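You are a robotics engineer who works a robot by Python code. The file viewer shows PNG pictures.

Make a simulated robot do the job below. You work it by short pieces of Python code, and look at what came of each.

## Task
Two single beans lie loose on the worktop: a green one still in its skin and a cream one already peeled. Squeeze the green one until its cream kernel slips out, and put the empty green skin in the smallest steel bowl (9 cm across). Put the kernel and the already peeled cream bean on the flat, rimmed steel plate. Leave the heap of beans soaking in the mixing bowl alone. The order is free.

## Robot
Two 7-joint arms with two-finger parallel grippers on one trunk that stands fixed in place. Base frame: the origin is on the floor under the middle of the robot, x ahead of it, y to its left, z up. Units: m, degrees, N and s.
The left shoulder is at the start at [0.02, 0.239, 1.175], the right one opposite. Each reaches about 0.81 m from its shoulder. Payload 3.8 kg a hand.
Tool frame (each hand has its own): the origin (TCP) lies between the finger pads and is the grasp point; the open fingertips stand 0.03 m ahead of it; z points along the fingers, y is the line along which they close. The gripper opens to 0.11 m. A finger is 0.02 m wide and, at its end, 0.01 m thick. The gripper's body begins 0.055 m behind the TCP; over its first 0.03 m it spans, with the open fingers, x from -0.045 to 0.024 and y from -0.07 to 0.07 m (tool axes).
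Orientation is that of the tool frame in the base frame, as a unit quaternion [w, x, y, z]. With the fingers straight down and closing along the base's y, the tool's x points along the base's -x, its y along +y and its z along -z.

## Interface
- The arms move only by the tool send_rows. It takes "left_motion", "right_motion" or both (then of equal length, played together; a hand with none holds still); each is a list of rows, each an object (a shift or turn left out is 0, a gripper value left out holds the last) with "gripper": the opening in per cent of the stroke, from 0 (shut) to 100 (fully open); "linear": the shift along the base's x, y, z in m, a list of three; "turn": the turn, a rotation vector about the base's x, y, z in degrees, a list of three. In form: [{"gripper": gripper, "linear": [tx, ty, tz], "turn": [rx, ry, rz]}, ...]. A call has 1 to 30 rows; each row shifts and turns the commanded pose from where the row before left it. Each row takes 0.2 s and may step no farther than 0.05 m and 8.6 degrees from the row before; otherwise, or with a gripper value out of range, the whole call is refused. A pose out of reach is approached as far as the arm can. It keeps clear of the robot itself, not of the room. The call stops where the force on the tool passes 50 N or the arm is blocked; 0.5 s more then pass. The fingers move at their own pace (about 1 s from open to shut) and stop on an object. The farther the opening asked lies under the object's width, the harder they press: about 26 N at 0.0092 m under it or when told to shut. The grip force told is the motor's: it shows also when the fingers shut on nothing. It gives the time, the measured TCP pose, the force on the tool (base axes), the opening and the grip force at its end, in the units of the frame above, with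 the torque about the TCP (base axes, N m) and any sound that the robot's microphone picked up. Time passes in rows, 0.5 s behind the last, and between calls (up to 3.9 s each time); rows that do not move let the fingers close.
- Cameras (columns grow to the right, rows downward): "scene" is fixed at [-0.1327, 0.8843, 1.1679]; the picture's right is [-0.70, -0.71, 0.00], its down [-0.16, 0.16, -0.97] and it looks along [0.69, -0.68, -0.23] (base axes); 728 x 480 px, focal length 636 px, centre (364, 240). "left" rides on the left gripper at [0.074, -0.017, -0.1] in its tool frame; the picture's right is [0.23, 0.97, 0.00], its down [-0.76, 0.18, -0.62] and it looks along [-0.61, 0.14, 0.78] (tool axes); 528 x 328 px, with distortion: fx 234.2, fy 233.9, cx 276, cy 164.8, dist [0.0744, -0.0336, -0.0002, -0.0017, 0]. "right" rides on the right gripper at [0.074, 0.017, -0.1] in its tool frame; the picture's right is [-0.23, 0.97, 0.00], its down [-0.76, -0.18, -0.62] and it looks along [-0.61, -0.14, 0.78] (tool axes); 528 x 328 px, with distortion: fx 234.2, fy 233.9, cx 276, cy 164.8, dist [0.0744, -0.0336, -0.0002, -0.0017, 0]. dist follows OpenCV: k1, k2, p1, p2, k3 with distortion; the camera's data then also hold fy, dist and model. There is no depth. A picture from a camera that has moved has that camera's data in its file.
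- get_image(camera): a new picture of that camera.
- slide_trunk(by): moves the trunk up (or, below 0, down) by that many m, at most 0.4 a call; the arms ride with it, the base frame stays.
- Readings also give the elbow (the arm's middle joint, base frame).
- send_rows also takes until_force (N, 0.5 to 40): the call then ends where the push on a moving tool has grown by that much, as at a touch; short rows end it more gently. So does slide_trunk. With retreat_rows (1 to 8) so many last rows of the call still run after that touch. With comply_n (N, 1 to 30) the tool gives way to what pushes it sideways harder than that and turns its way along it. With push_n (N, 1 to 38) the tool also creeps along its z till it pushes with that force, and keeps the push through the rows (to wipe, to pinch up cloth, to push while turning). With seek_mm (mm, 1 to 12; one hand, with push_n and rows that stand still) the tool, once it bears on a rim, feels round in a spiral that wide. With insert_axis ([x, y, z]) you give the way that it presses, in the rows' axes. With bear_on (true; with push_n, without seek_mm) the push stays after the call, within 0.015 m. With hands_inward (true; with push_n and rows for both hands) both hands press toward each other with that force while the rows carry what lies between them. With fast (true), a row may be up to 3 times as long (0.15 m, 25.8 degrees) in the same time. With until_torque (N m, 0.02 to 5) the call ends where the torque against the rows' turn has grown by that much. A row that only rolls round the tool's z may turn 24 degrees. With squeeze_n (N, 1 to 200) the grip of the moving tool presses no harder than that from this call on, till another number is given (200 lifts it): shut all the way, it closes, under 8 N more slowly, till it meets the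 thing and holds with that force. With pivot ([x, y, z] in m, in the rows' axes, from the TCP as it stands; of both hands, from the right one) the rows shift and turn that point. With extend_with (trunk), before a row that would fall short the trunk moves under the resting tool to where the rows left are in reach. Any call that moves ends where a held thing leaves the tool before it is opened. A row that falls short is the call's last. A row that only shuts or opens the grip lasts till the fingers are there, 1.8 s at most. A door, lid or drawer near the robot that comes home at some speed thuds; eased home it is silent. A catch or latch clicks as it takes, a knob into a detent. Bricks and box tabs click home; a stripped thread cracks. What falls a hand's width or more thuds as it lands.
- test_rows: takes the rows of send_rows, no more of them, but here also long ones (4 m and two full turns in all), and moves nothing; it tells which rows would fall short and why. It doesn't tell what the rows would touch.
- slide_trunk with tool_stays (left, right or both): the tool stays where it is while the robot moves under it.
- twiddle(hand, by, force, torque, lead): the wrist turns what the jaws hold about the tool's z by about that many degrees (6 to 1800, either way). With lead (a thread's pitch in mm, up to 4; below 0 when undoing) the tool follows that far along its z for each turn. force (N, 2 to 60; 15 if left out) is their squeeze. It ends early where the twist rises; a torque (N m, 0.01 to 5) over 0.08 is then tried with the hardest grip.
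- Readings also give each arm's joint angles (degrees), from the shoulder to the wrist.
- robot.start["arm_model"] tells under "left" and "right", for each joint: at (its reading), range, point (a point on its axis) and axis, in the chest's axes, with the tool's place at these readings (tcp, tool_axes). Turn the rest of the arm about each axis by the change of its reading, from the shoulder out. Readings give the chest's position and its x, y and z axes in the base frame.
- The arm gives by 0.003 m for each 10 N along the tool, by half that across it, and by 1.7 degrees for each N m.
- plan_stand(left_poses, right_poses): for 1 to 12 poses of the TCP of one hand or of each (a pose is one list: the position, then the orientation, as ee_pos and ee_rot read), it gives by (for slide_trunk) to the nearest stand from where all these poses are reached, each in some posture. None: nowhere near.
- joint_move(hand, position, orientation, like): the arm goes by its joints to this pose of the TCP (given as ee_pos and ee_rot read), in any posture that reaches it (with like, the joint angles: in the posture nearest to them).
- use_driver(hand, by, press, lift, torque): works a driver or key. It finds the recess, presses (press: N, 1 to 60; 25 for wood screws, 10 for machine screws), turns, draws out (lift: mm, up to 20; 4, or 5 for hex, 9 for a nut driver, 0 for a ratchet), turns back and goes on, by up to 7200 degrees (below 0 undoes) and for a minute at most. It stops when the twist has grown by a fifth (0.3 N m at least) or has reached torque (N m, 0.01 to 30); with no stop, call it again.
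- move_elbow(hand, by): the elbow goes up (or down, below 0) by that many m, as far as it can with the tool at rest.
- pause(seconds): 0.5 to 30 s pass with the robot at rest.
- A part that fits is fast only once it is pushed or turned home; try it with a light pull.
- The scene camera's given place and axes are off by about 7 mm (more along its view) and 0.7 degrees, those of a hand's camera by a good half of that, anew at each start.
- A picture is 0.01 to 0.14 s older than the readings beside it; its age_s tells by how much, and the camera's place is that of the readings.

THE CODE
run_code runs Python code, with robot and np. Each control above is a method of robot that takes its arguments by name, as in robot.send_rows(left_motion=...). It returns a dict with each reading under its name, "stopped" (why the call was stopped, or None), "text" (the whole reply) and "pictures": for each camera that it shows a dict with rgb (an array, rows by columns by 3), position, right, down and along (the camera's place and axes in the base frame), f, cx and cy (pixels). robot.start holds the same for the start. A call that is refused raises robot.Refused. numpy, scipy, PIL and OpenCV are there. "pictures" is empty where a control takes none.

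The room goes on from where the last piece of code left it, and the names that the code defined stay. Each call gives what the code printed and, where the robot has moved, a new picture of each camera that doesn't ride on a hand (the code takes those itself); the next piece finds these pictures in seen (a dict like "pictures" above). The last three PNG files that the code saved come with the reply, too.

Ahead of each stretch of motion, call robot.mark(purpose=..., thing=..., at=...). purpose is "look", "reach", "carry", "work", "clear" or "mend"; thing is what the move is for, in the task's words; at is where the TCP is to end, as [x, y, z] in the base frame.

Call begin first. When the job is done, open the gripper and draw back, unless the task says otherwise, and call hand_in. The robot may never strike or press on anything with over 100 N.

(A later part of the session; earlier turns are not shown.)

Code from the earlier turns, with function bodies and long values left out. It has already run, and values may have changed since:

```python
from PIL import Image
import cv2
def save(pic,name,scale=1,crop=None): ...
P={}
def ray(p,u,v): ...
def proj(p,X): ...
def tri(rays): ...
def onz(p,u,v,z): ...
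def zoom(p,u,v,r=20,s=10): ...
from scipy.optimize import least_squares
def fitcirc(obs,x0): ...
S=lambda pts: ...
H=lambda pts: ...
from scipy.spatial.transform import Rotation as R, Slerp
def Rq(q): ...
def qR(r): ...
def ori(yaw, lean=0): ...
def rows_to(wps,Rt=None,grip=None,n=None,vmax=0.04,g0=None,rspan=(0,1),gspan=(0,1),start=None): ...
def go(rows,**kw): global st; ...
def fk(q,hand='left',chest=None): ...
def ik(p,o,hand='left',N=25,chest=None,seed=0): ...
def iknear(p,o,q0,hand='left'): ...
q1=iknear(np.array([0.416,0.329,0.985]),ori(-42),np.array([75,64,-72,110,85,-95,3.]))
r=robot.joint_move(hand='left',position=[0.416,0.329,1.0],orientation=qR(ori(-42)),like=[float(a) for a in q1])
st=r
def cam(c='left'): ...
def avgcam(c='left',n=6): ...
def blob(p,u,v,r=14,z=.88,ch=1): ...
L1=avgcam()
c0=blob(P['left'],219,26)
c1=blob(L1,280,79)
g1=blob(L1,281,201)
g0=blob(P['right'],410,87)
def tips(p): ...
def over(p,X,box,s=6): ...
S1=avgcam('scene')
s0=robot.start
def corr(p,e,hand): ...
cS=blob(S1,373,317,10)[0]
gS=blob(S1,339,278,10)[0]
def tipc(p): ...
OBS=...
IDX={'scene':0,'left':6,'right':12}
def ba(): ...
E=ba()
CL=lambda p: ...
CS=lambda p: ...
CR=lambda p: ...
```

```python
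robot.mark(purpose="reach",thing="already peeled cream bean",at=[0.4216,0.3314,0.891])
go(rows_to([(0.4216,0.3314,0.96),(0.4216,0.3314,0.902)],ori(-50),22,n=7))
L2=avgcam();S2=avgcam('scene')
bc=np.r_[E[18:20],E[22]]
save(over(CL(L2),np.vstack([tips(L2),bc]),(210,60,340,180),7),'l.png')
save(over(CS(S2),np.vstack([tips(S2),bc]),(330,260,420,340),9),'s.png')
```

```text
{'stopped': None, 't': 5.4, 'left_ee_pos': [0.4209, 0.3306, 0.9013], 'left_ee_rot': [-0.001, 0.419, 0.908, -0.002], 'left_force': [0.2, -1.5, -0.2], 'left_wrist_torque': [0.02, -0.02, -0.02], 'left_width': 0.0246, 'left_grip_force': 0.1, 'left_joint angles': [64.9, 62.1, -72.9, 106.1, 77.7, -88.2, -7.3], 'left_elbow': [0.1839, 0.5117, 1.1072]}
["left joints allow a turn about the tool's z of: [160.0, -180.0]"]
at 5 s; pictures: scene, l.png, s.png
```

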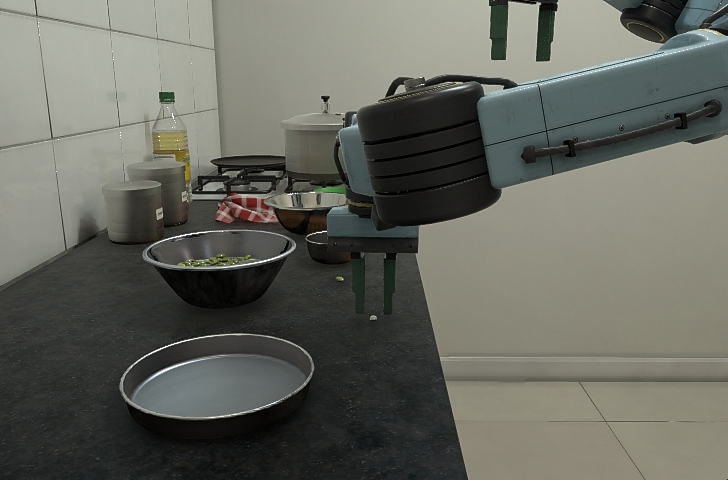

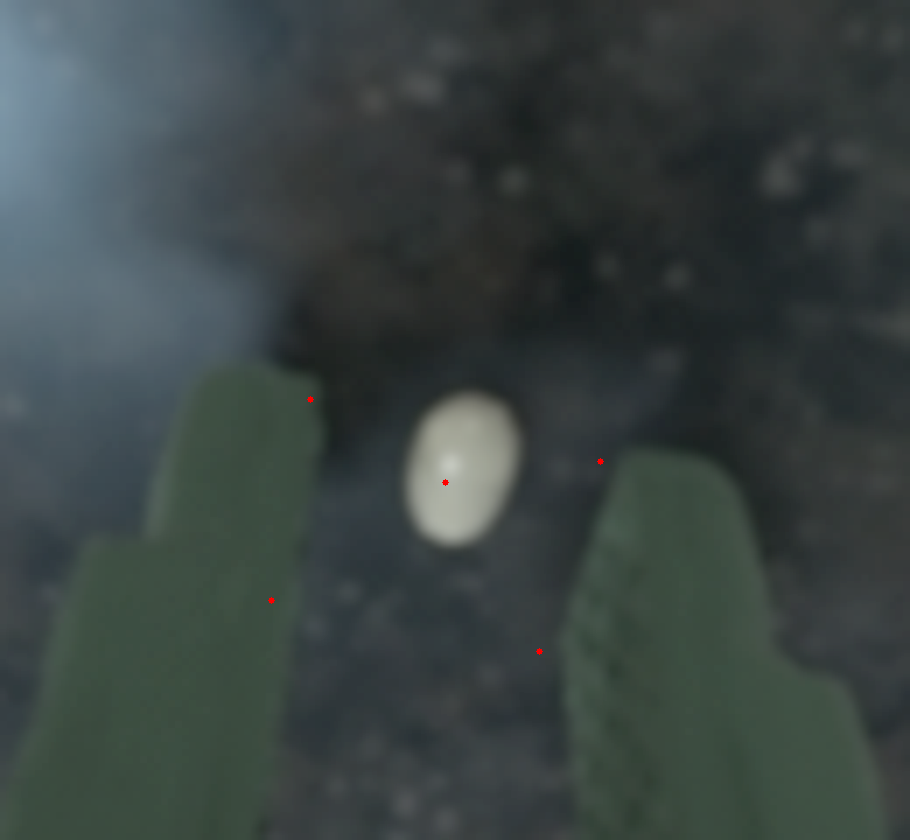

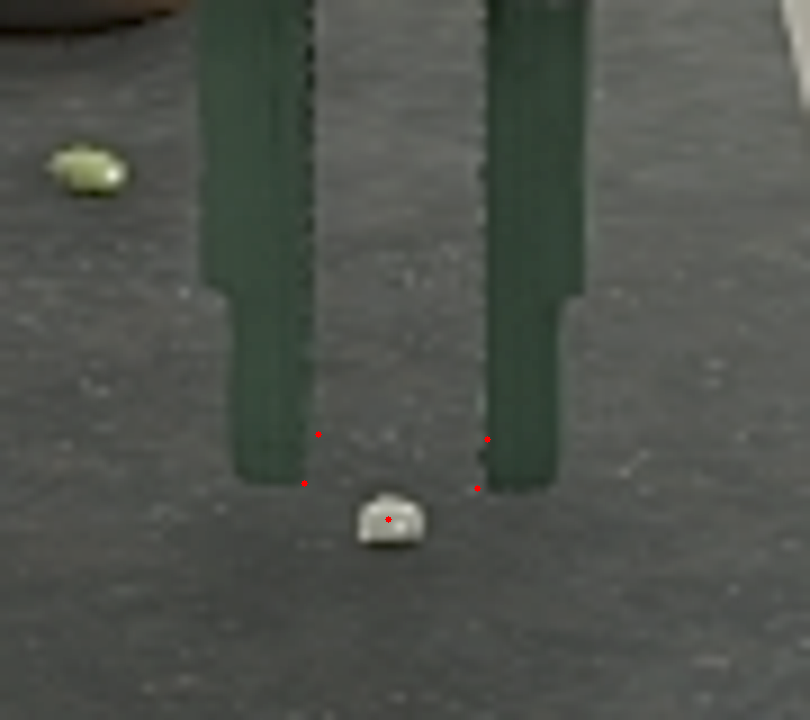

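```python
c2=blob(L2,276,127,20)[0]
Z=lambda pts,box,s:[(box[0]+u/s-.5,box[1]+v/s-.5) for u,v in pts]
OBS+=[('left',L2,'c',[c2],.5),('left',L2,tips(L2)[[1,2,3]],Z([(323,380),(560,642),(622,447)],(210,60),7),.7),
('scene',S2,tips(S2)[[1,3]],Z([(484,492),(305,485)],(330,260),9),.5)]
E=ba()
print(blob(CL(L2),276,127,20,z=E[22]))
```

```text
[[ 0.0046 -0.0099 -0.007   0.0148  0.0087  0.0142]
 [-0.0026  0.0007  0.0077 -0.0059  0.0028 -0.007 ]
 [ 0.0008  0.0002 -0.0033 -0.0011 -0.0004 -0.0044]]
[0.4215 0.3319 0.5741 0.2525 0.8626]
[0.0005 0.0004 0.0013 0.0011 0.0008]
[ 1.8  0.3  1.5 -3.   1.6 -0.3  1.1 -2.3  0.5  1.1 -0.4 -0.6 -0.6  0.2
  0.3 -0.5  0.4  0.1 -0.1  0.   0.9  0.1  0.2  0.2 -0.5 -0.5 -0.1 -0.4
 -0.6  0.1  0.4  0.8 -0.6  0.   0.8 -1.   0.2  0.6  0.1 -0.  -0.6  0.7
 -0.8  2.7 -2.6  0.9 -2.4  1.6 -0.9 -0.5  0.4 -0.   0.7 -1.4 -1.   1.2
  0.7  1.2 -0.7  0.2  1.9 -0.8  0.4 -1.   0.2  0.1 -0.8 -0.2 -0.1 -0.6]
((275.2027893066406, 126.95674896240234), {'xy': (421.6, 332.0), 'size': (8.4, 14.2), 'ang': -47.3})
at 5 s; pictures: none, as the robot has not moved
```

```python
d=np.array([0.4215,0.3316])-st['left_ee_pos'][:2]
rows=[{'linear':[d[0]/2,d[1]/2,-0.004]},{'linear':[d[0]/2,d[1]/2,-0.003]},{'linear':[0,0,-0.002]}]+[{'linear':[0,0,-0.001]}]*5
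r=go(rows,until_force=2.5)
S3=avgcam('scene');save(over(CS(S3),np.vstack([tips(S3),bc]),(330,260,420,340),9),'s.png')
L3=avgcam();save(over(CL(L3),np.vstack([tips(L3),bc]),(210,60,340,180),7),'l.png')
```

```text
{'stopped': "stopped in row 8 (left hand): the force on the tool changed by as much as was asked; the commanded pose now lies on the row's line, as far along as the tool got", 't': 7.7, 'left_ee_pos': [0.4216, 0.3315, 0.8902], 'left_ee_rot': [-0.002, 0.424, 0.906, -0.001], 'left_force': [-0.4, 1.3, 0.7], 'left_wrist_torque': [0.0, 0.05, -0.01], 'left_width': 0.0246, 'left_grip_force': 0.1, 'left_joint angles': [63.7, 61.8, -73.4, 105.3, 76.7, -86.8, -8.1], 'left_elbow': [0.1825, 0.5081, 1.104]}
["left joints allow a turn about the tool's z of: [160.0, -180.0]", "stopped in row 8 (left hand): the force on the tool changed by as much as was asked; the commanded pose now lies on the row's line, as far along as the tool got"]
at 8 s; pictures: scene, s.png, l.png
```

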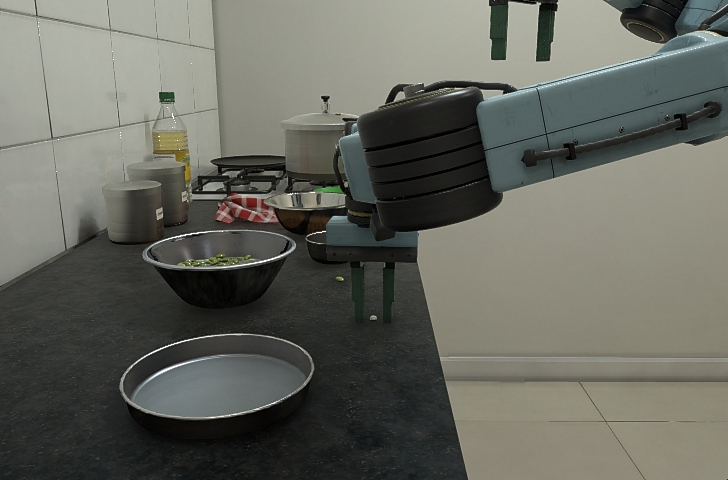

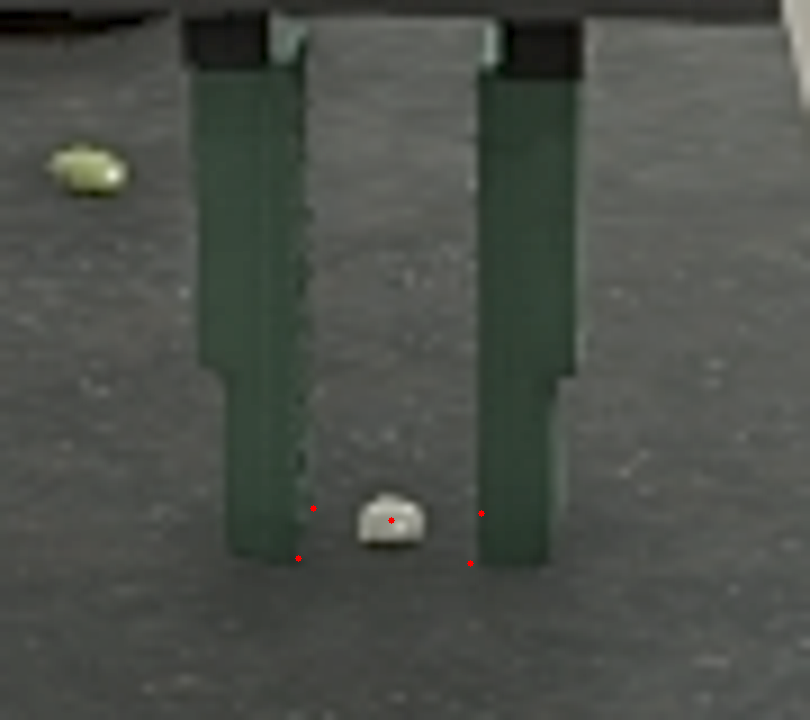

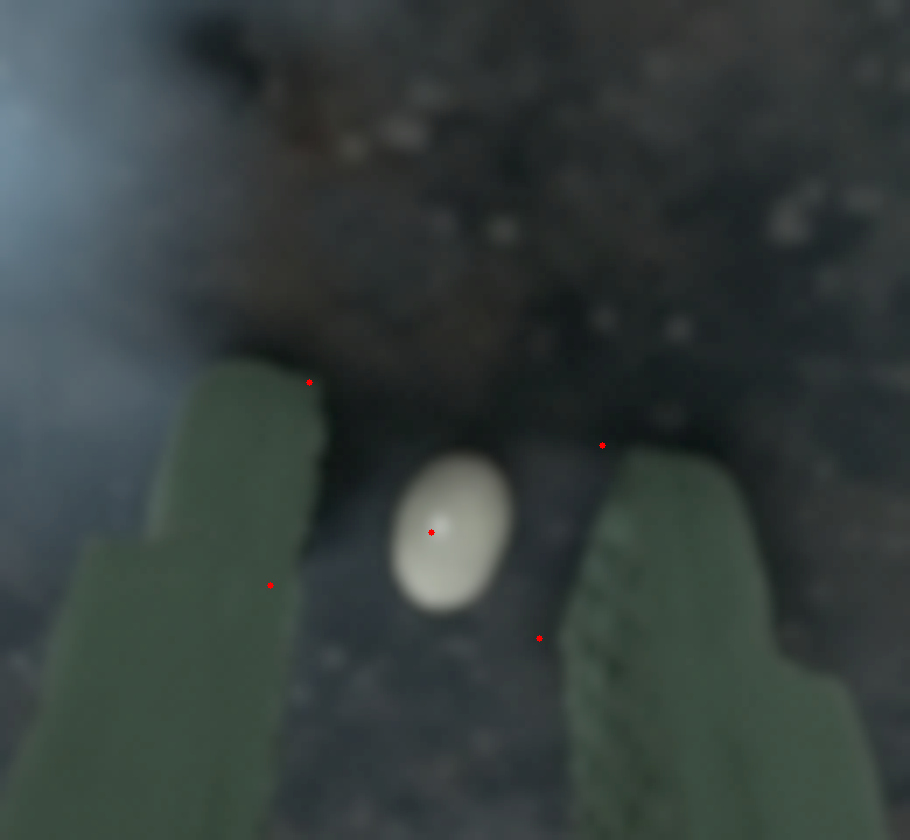

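```python
r=go([{'linear':[0,0,0.0006],'gripper':0},{'gripper':0},{'gripper':0},{'gripper':0}],squeeze_n=3)
L4=avgcam();save(over(CL(L4),np.vstack([tips(L4)]),(210,60,340,180),7),'l.png')
PS,PL,PR=CS(P['scene']),CL(P['left']),CR(P['right'])
print('plate',fitcirc([(PS,S([(82,870),(130,772),(250,708),(400,670),(560,657),(700,672),(810,718),(853,790),(820,858),(700,932),(550,978),(400,993),(250,980),(130,938)])),(PL,H([(629,105),(640,160),(670,192),(715,203),(770,190),(825,143),(860,85),(868,35),(667,3),(641,48)]))],[.39,.57,.89,.1]))
print('mix',fitcirc([(PS,S([(170,340),(230,282),(350,254),(500,241),(650,247),(750,270),(787,300),(740,347),(600,385),(430,401),(280,391)])),(PL,H([(390,315),(420,255),(490,235),(560,258),(600,320),(565,383),(500,400),(430,376)]))],[.6,.4,.95,.1]))
print('small',fitcirc([(PS,S([(823,272),(860,251),(930,244),(1000,249),(1040,268),(1000,290),(930,296),(860,290)])),(PR,H([(708,295),(716,270),(730,261),(716,315),(740,324),(765,320)]))],[.66,.17,.91,.045]))
```

```text
{'stopped': None, 't': 9.8, 'left_ee_pos': [0.4221, 0.332, 0.8902], 'left_ee_rot': [-0.002, 0.424, 0.906, -0.001], 'left_force': [0.2, 0.2, 0.3], 'left_mean force': [-0.1, 0.6, -0.08], 'left_wrist_torque': [0.02, -0.01, 0.0], 'left_width': 0.0081, 'left_grip_force': 14.5, 'left_joint angles': [63.7, 61.8, -73.3, 105.1, 76.7, -86.8, -8.2], 'left_elbow': [0.1825, 0.5081, 1.104]}
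["left joints allow a turn about the tool's z of: [160.0, -180.0]"]
plate (array([0.3887, 0.5778, 0.8832, 0.0922]), np.float64(1.066388402781046))
mix (array([0.6366, 0.4203, 0.9324, 0.1054]), np.float64(1.7504987524937792))
small (array([0.6687, 0.1824, 0.9002, 0.0473]), np.float64(1.607719870373009))
at 10 s; pictures: scene, l.png
```

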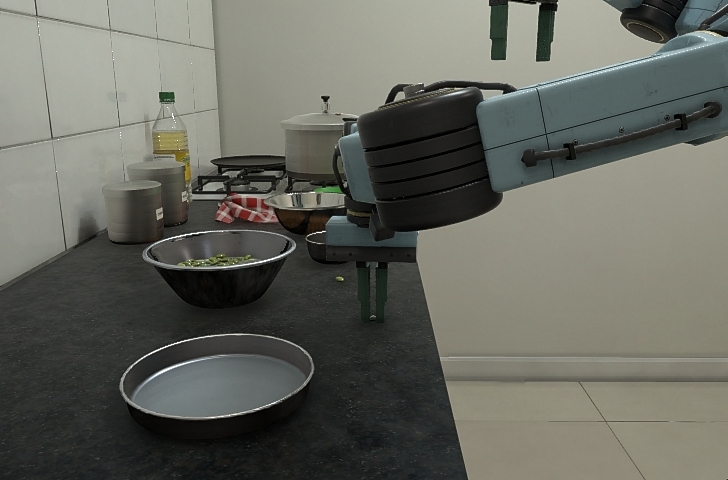

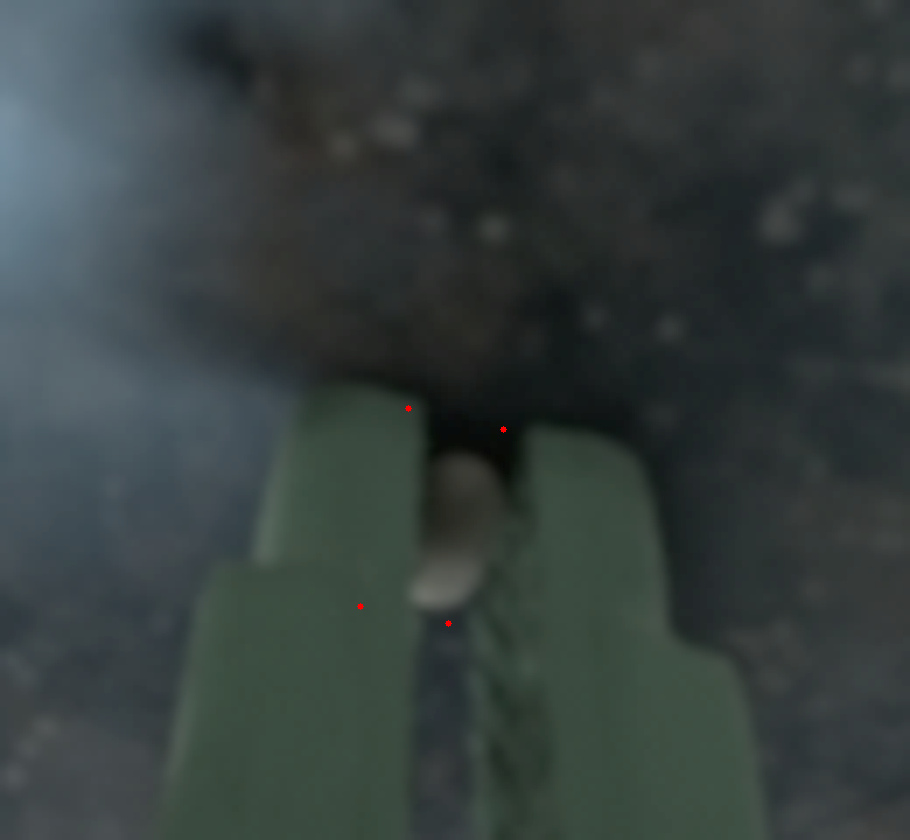

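```python
r=robot.get_image(camera='left');print(r['text'])
```

```text
taken
at 10 s; pictures: none, as the robot has not moved
```

```python
robot.mark(purpose="carry",thing="already peeled cream bean",at=[0.385,0.538,0.893])
p=st['left_ee_pos']
rows=rows_to([(p[0],p[1],0.99),(0.385,0.545,1.02),(0.385,0.538,0.898)],ori(-25),None,n=14)
Q=np.array(p)+np.cumsum([r['linear'] for r in rows],0);print(Q)
print(robot.test_rows(left_motion=rows)['text'])
go(rows)
L5=avgcam();save(L5,'l.png',2)
S5=avgcam('scene');save(over(CS(S5),tips(S5),(150,320,330,440),6),'s.png')
```

```text
[[0.4221 0.3321 0.8946]
 [0.4217 0.334  0.9067]
 [0.4205 0.3411 0.9241]
 [0.4179 0.3559 0.9428]
 [0.414  0.3782 0.9592]
 [0.4091 0.406  0.971 ]
 [0.4037 0.4369 0.9772]
 [0.3981 0.4684 0.9767]
 [0.3929 0.4974 0.9686]
 [0.3887 0.52   0.9529]
 [0.3862 0.5329 0.9328]
 [0.3853 0.5375 0.9146]
 [0.385  0.5382 0.9024]
 [0.385  0.538  0.898 ]]
every row is in reach
{'stopped': None, 't': 13.0, 'left_ee_pos': [0.3838, 0.54, 0.8974], 'left_ee_rot': [0.001, 0.218, 0.976, 0.003], 'left_force': [0.1, -0.2, -0.3], 'left_wrist_torque': [0.01, 0.05, -0.01], 'left_width': 0.0081, 'left_grip_force': 14.3, 'left_joint angles': [57.9, 81.2, -68.8, 90.2, 85.1, -79.3, -16.6], 'left_elbow': [0.0909, 0.5542, 1.1404]}
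["left joints allow a turn about the tool's z of: [150.0, -180.0]"]
at 13 s; pictures: scene, l.png, s.png
```

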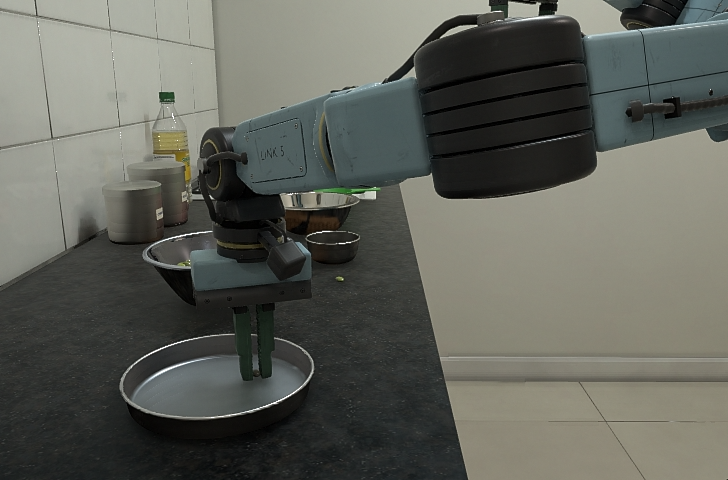

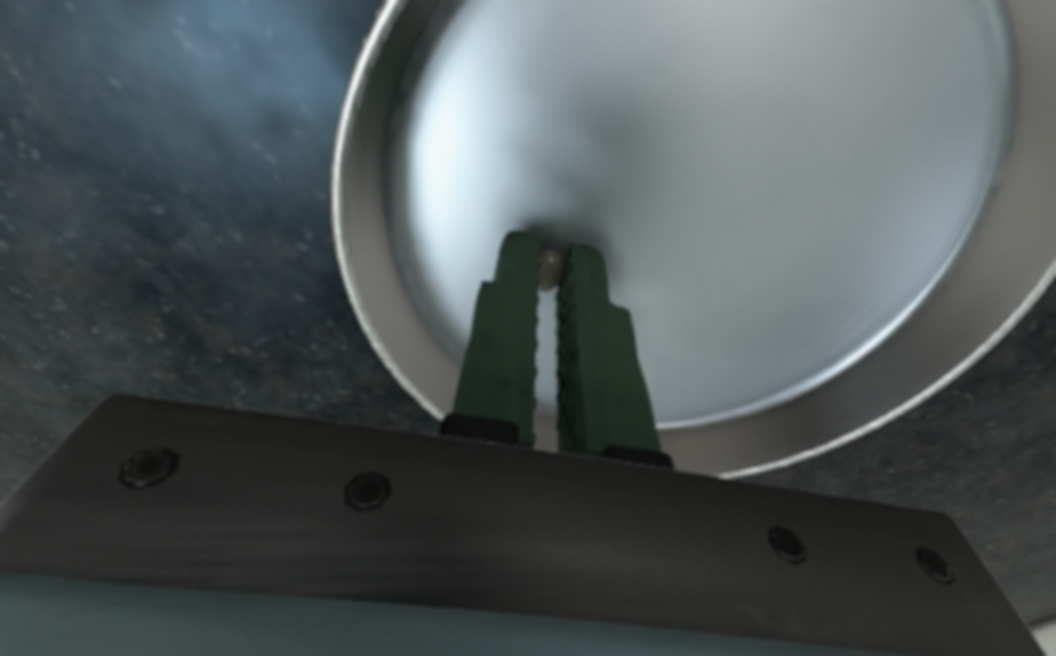

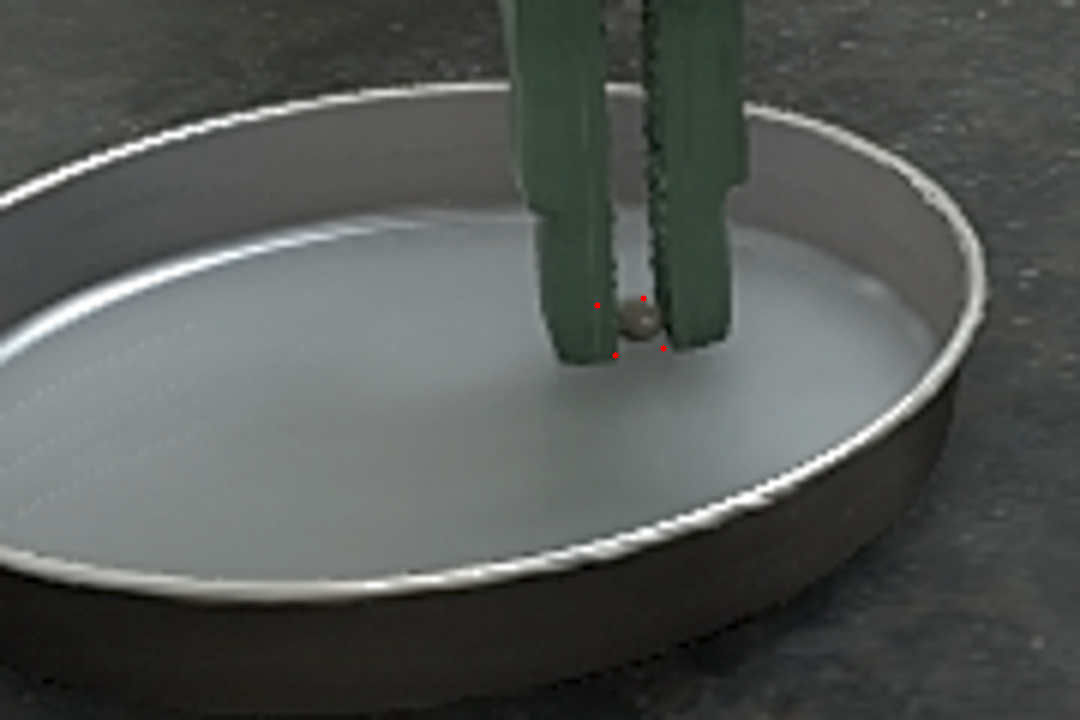

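```python
r=go([{'linear':[0,0,-0.002]},{'linear':[0,0,-0.0015]}]+[{'linear':[0,0,-0.001]}]*5,until_force=2.5)
robot.mark(purpose="clear",thing="already peeled cream bean",at=[0.385,0.538,0.893])
r=go([{'gripper':6.5}])
L5=avgcam();save(over(CL(L5),tips(L5),(210,60,340,180),7),'l.png')
```

```text
{'stopped': "stopped in row 7 (left hand): the force on the tool changed by as much as was asked; the commanded pose now lies on the row's line, as far along as the tool got", 't': 15.0, 'left_ee_pos': [0.3855, 0.5376, 0.8927], 'left_ee_rot': [0.001, 0.218, 0.976, 0.003], 'left_force': [-0.3, -0.7, 0.7], 'left_wrist_torque': [0.0, 0.03, 0.01], 'left_width': 0.0081, 'left_grip_force': 14.4, 'left_joint angles': [57.4, 81.0, -68.9, 90.2, 84.9, -78.7, -16.3], 'left_elbow': [0.0888, 0.5514, 1.139]}
["left joints allow a turn about the tool's z of: [150.0, -180.0]", "stopped in row 7 (left hand): the force on the tool changed by as much as was asked; the commanded pose now lies on the row's line, as far along as the tool got"]
{'stopped': None, 't': 15.3, 'left_ee_pos': [0.3855, 0.5377, 0.8927], 'left_ee_rot': [0.002, 0.218, 0.976, 0.002], 'left_force': [0.2, 0.7, -0.6], 'left_mean force': [-0.15, -0.37, 0.22], 'left_wrist_torque': [0.01, -0.06, -0.01], 'left_width': 0.0081, 'left_grip_force': 14.5, 'left_joint angles': [57.4, 81.0, -68.9, 90.2, 84.9, -78.7, -16.3], 'left_elbow': [0.0888, 0.5514, 1.139]}
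["left joints allow a turn about the tool's z of: [150.0, -180.0]"]
at 15 s; pictures: scene, l.png
```

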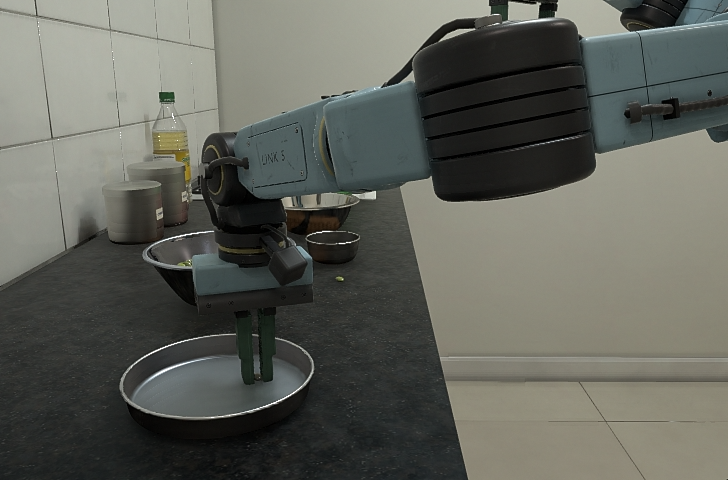

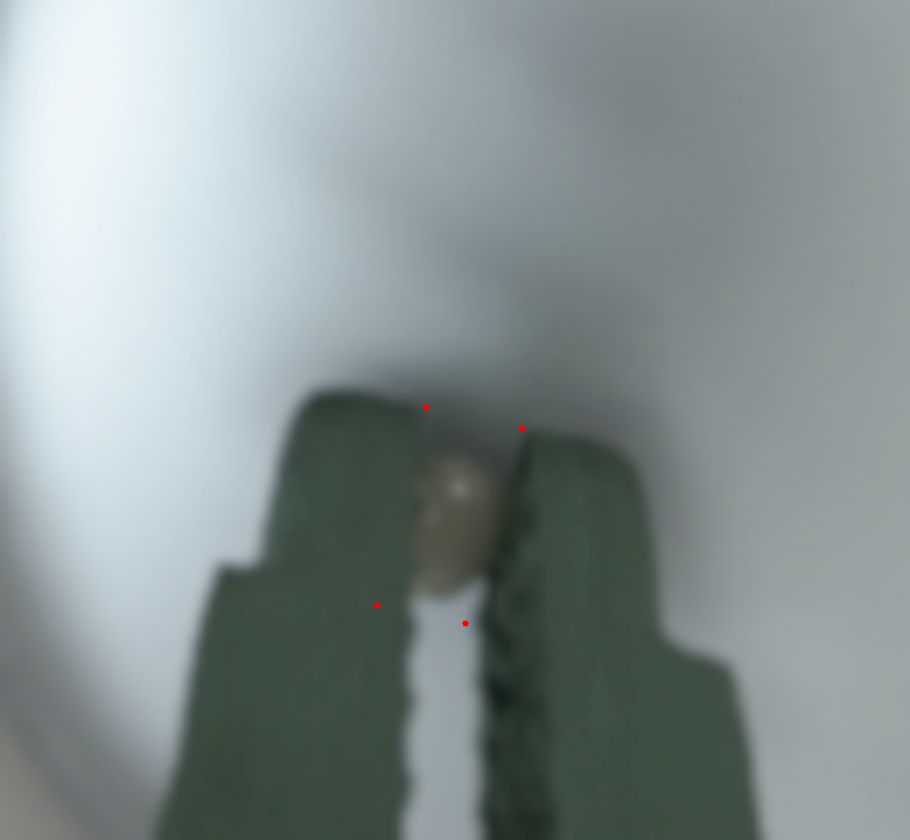

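```python
r=robot.pause(seconds=0.5);print(r['text'])
```

```text
t: 15.8
left_ee_pos: [0.3855, 0.5377, 0.8927]
left_ee_rot: [0.002, 0.218, 0.976, 0.002]
left_force: [-0.2, -0.8, 0.4]
left_mean force: [-0.17, 0.01, 0.19]
left_wrist_torque: [0.03, -0.01, -0.04]
left_width: 0.0081
left_grip_force: 14.6
left_joint angles: [57.4, 81.0, -68.9, 90.2, 84.9, -78.7, -16.3]
left_elbow: [0.0888, 0.5514, 1.139]
right_ee_pos: [0.4217, 0.0186, 1.2182]
right_ee_rot: [0.0, 0.0, 1.0, 0.001]
right_force: [-0.6, -0.4, 0.8]
right_mean force: [0.05, 0.33, 0.0]
right_wrist_torque: [0.04, 0.0, 0.06]
right_width: 0.1101
right_grip_force: 0.1
right_joint angles: [106.2, 3.8, -68.7, 74.1, -79.3, 115.4, -104.2]
right_elbow: [0.3289, -0.2349, 1.2775]
trunk travel left (down, up): [-0.272, 0.298]
chest position: [0.0008, -0.0001, 1.1754]
chest axes: [[1.0, 0.0, 0.0], [0.0, 1.0, 0.0], [0.0, 0.0, 1.0]]
at 16 s; pictures: scene
```

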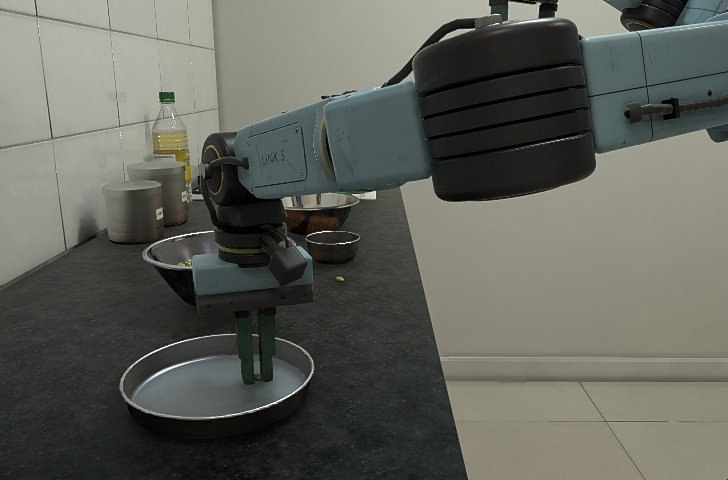

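```python
r=go([{'gripper':6.7},{'gripper':6.7},{'gripper':6.7}],squeeze_n=200)
```

```text
{'stopped': None, 't': 16.5, 'left_ee_pos': [0.3855, 0.5377, 0.8927], 'left_ee_rot': [0.002, 0.218, 0.976, 0.002], 'left_force': [0.9, -0.3, 0.9], 'left_mean force': [-0.09, -0.12, 0.02], 'left_wrist_torque': [0.02, -0.01, 0.0], 'left_width': 0.0081, 'left_grip_force': 14.7, 'left_joint angles': [57.4, 81.0, -68.9, 90.2, 84.9, -78.7, -16.3], 'left_elbow': [0.0888, 0.5514, 1.139]}
["left joints allow a turn about the tool's z of: [150.0, -180.0]"]
at 17 s; pictures: scene
```

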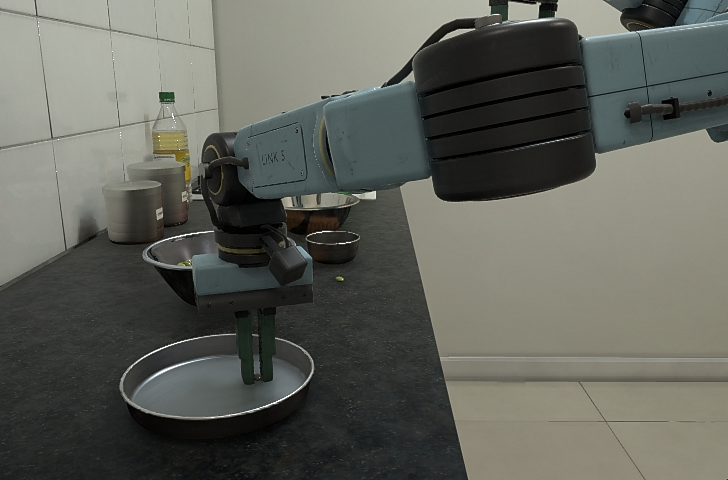

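```python
robot.mark(purpose="clear",thing="already peeled cream bean",at=[0.385,0.538,0.893])
r=go([{'gripper':20}])
p=st['left_ee_pos']
rows=rows_to([(p[0],p[1],1.03),(0.50,0.26,1.02),(0.574,0.2525,0.98),(0.574,0.2525,0.915)],ori(-8),None,n=16)
Q=np.array(p)+np.cumsum([r['linear'] for r in rows],0);print(np.c_[Q,np.linalg.norm(Q[:,:2]-[.6366,.4203],axis=1)-.105])
t=robot.test_rows(left_motion=rows)['text'];print(t)
if t.startswith('every') and st['left_width']>0.016:
    robot.mark(purpose="reach",thing="green bean in its skin",at=[0.574,0.2525,0.891])
    go(rows)
    L6=avgcam();save(over(CL(L6),tips(L6),(210,60,340,180),7),'l.png');save(L6,'l2.png',2)
```

```text
{'stopped': None, 't': 17.1, 'left_ee_pos': [0.3846, 0.5386, 0.8928], 'left_ee_rot': [0.002, 0.213, 0.977, 0.001], 'left_force': [-0.4, 0.1, 0.2], 'left_mean force': [0.27, -0.33, -0.21], 'left_wrist_torque': [0.0, 0.01, 0.04], 'left_width': 0.0219, 'left_grip_force': 0.1, 'left_joint angles': [57.5, 80.8, -68.9, 89.9, 84.9, -78.8, -15.9], 'left_elbow': [0.0933, 0.551, 1.1416]}
["left joints allow a turn about the tool's z of: [150.0, -180.0]"]
[[0.3847 0.5385 0.8977 0.1733]
 [0.3855 0.5365 0.9114 0.1717]
 [0.3887 0.529  0.9313 0.1657]
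 [0.3961 0.5125 0.9526 0.1526]
 [0.4077 0.4876 0.971  0.1336]
 [0.4228 0.4569 0.9848 0.1119]
 [0.4406 0.4228 0.9939 0.091 ]
 [0.4605 0.3874 0.9984 0.0741]
 [0.4819 0.3526 0.9986 0.0639]
 [0.5041 0.3202 0.9944 0.0611]
 [0.5262 0.292  0.9855 0.0643]
 [0.5469 0.2703 0.9715 0.0698]
 [0.5631 0.2575 0.9528 0.0736]
 [0.5716 0.2532 0.9336 0.0743]
 [0.5738 0.2525 0.9199 0.0741]
 [0.574  0.2525 0.915  0.0741]]
every row is in reach
{'stopped': None, 't': 20.6, 'left_ee_pos': [0.5745, 0.2516, 0.9143], 'left_ee_rot': [-0.002, 0.075, 0.997, 0.001], 'left_force': [0.0, 0.0, 0.2], 'left_wrist_torque': [0.0, 0.01, 0.01], 'left_width': 0.0219, 'left_grip_force': 0.2, 'left_joint angles': [72.1, 29.6, -68.5, 62.8, 70.4, -93.8, 21.1], 'left_elbow': [0.3049, 0.3709, 1.0953]}
["left joints allow a turn about the tool's z of: [190.0, -150.0]"]
at 21 s; pictures: scene, l.png, l2.png
```

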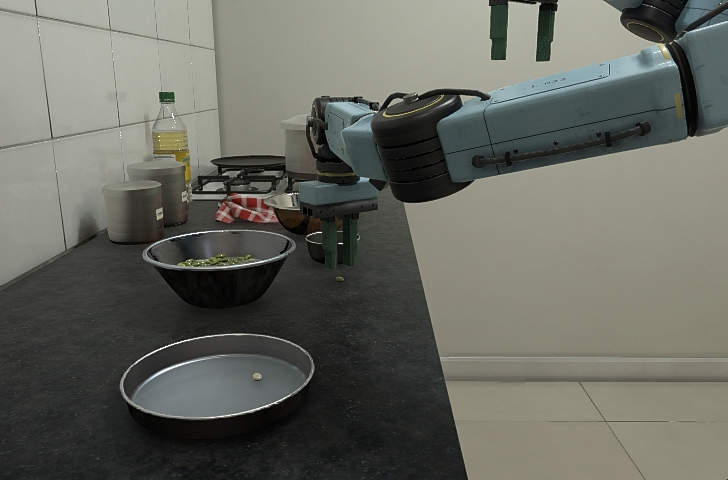

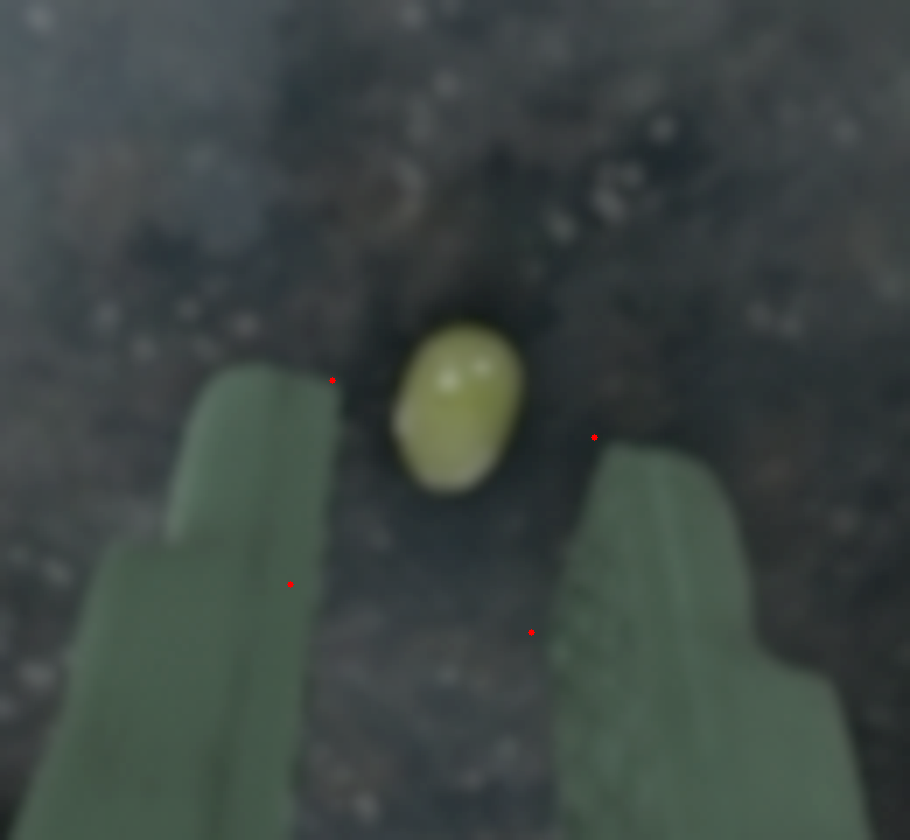

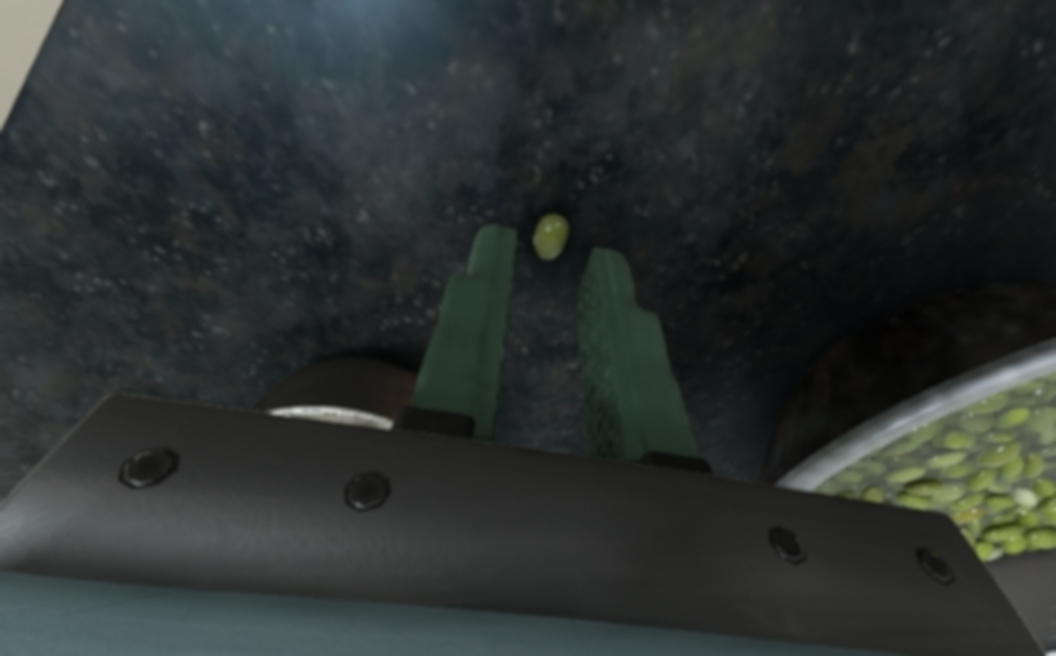

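```python
def ortho(p,c,yaw,z,half=.012,n=480):
    g=np.linspace(-half,half,n);a,b=np.meshgrid(g,g)
    ex=np.array([np.cos(np.radians(yaw)),np.sin(np.radians(yaw)),0]);ey=np.array([-ex[1],ex[0],0])
    X=np.r_[c,z]+a.reshape(-1,1)*ey+b.reshape(-1,1)*ex
    uv=proj(p,X).reshape(n,n,2).astype(np.float32)
    return cv2.remap(p['rgb'],uv[...,0],uv[...,1],cv2.INTER_CUBIC)
b6=blob(CL(L6),275,118,20,z=.8635);print(b6,blob(CL(L6),275,118,20,z=.8635,ch=0))
b2=blob(CL(L2),276,127,20,z=.863);b3=blob(CL(L3),274,136,14,z=.863);print(b2,b3)
ims=[ortho(CL(L6),np.array(b6[1]['xy'])/1000,-8.5,.8635),ortho(CL(L2),np.array(b2[1]['xy'])/1000,-48,.863)]
for im in ims:
    for row in(180,210,240,270,300):
        pr=im[row-5:row+5,:,0].mean(0);pk=np.median(pr[170:310]);bg=(pr[90:110].mean()+pr[370:390].mean())/2
        i=np.where(pr>(pk+bg)/2)[0];print(row,(i[0]-240)*.05,(i[-1]-240)*.05,round((i[-1]-i[0])*.05,2))
save((255*(np.hstack(ims)/255.)**.7).astype(np.uint8),'z.png')
```

```text
((274.65234375, 117.87161254882812), {'xy': (575.3, 253.4), 'size': (10.1, 16.3), 'ang': -7.5}) ((274.6248779296875, 117.86296844482422), {'xy': (575.3, 253.3), 'size': (10.2, 16.4), 'ang': -7.6})
((275.2027893066406, 126.95674896240234), {'xy': (421.4, 332.2), 'size': (8.4, 14.1), 'ang': -47.3}) ((273.5860595703125, 137.23880004882812), {'xy': (423.2, 332.0), 'size': (8.2, 12.7), 'ang': -53.5})
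180 -4.9 4.8500000000000005 9.75
210 -5.1000000000000005 4.9 10.0
240 -5.300000000000001 4.8500000000000005 10.15
270 -5.45 4.7 10.15
300 -5.25 4.7 9.95
180 -4.1000000000000005 4.25 8.35
210 -4.15 4.4 8.55
240 -4.25 4.3 8.55
270 -4.2 4.1000000000000005 8.3
300 -3.9000000000000004 3.8000000000000003 7.7
at 21 s; pictures: z.png
```

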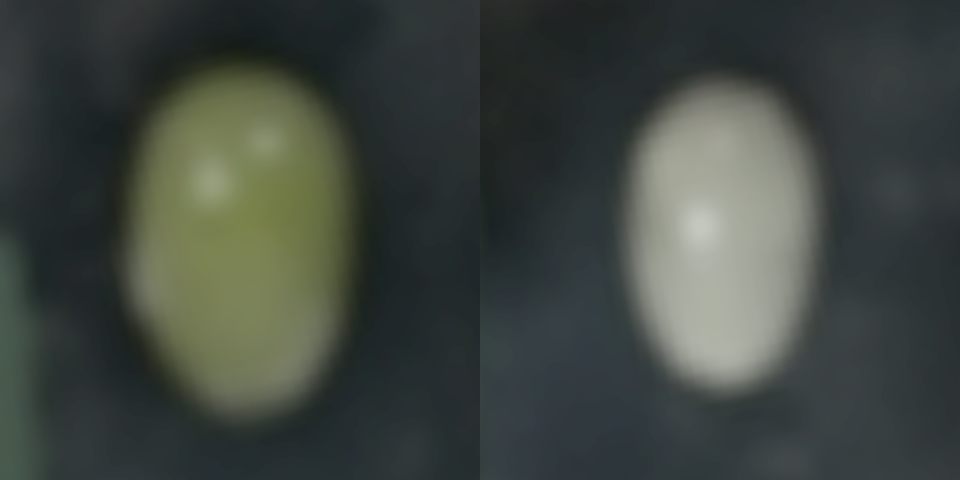

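```python
robot.mark(purpose="reach",thing="green bean in its skin",at=[0.575,0.253,0.891])
go(rows_to([(0.5750,0.2532,0.8913)],None,None,n=5)+[{}])
L7=avgcam();save(over(CL(L7),tips(L7),(210,60,340,180),7),'l.png')
```

```text
{'stopped': None, 't': 21.9, 'left_ee_pos': [0.5738, 0.2536, 0.8913], 'left_ee_rot': [-0.001, 0.074, 0.997, 0.001], 'left_force': [0.2, -0.2, 0.8], 'left_wrist_torque': [-0.02, 0.02, 0.01], 'left_width': 0.0219, 'left_grip_force': 0.2, 'left_joint angles': [69.9, 29.4, -68.7, 62.1, 69.4, -91.4, 20.6], 'left_elbow': [0.303, 0.3715, 1.0832]}
["left joints allow a turn about the tool's z of: [190.0, -200.0]"]
at 22 s; pictures: scene, l.png
```

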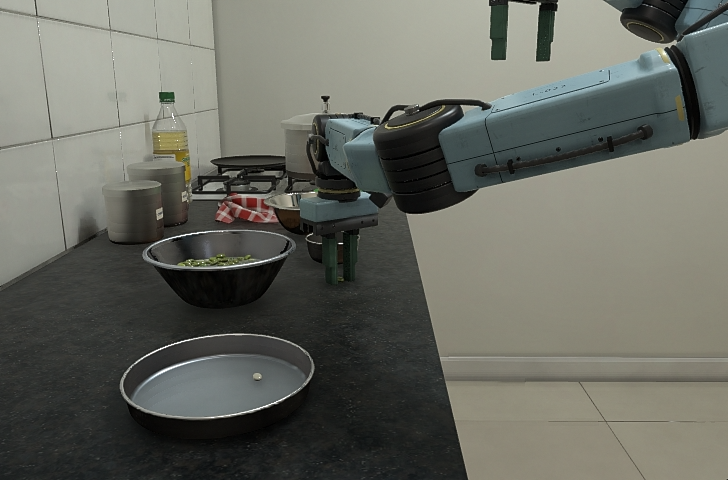

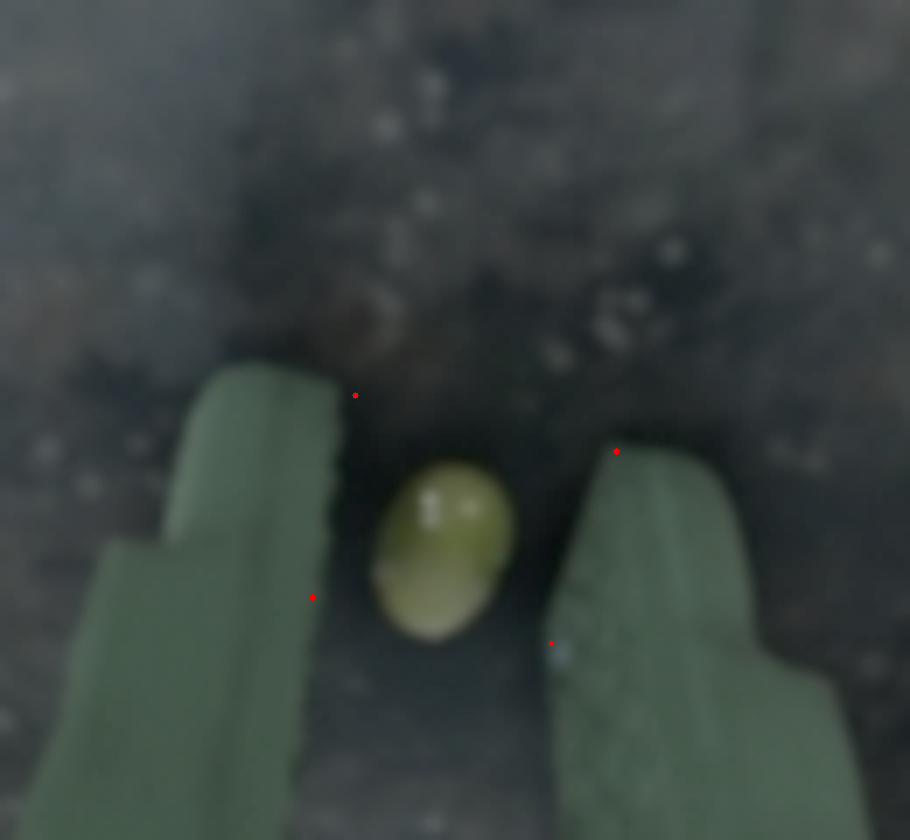

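```python
go([{'gripper':7.8},{'gripper':7.8},{'gripper':7.8}])
L8=avgcam();save(over(CL(L8),tips(L8),(210,60,340,180),7),'l.png')
```

```text
{'stopped': None, 't': 23.5, 'left_ee_pos': [0.5738, 0.2535, 0.8914], 'left_ee_rot': [0.0, 0.07, 0.998, 0.0], 'left_force': [-0.1, -0.1, 0.4], 'left_mean force': [-0.11, -0.07, 0.42], 'left_wrist_torque': [0.0, 0.01, 0.01], 'left_width': 0.0086, 'left_grip_force': 0.0, 'left_joint angles': [69.8, 29.5, -68.6, 62.1, 69.4, -91.4, 21.1], 'left_elbow': [0.303, 0.3715, 1.0832]}
["left joints allow a turn about the tool's z of: [190.0, -200.0]"]
at 24 s; pictures: scene, l.png
```

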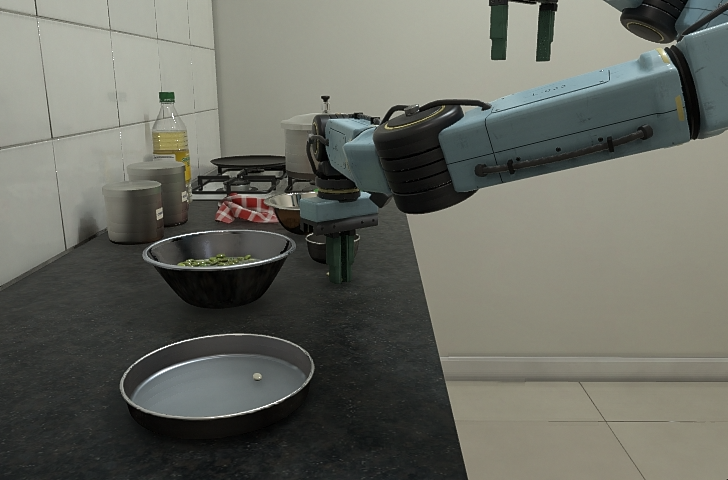

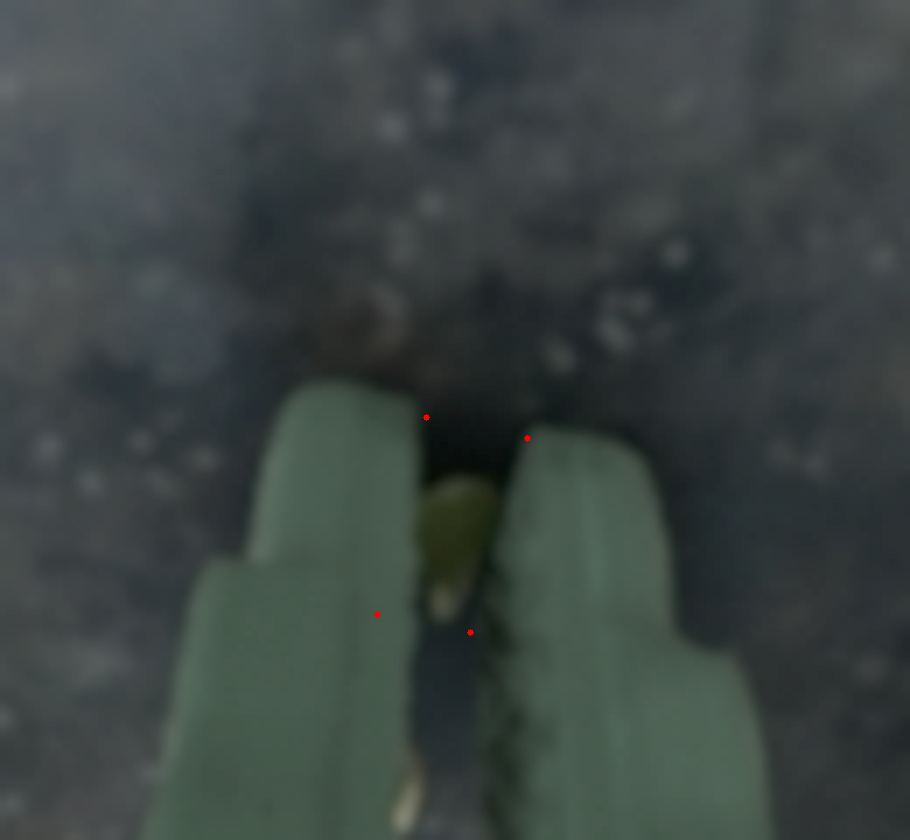

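```python
S8=avgcam('scene');R8=avgcam('right');R8['R']=Rq(st['right_ee_rot']);R8['tcp']=np.array(st['right_ee_pos'])
k=onz(CL(L8),210+405/7-.5,60+795/7-.5,.863);print(k)
save(over(CS(S8),k,(300,235,380,305),11),'s.png')
save(over(CR(R8),k,(350,40,480,170),7),'r.png')
save(over(CL(L8),tips(L8),(245,110,305,200),11),'l.png')
```

```text
[0.6027 0.2518 0.863 ]
at 24 s; pictures: s.png, r.png, l.png
```

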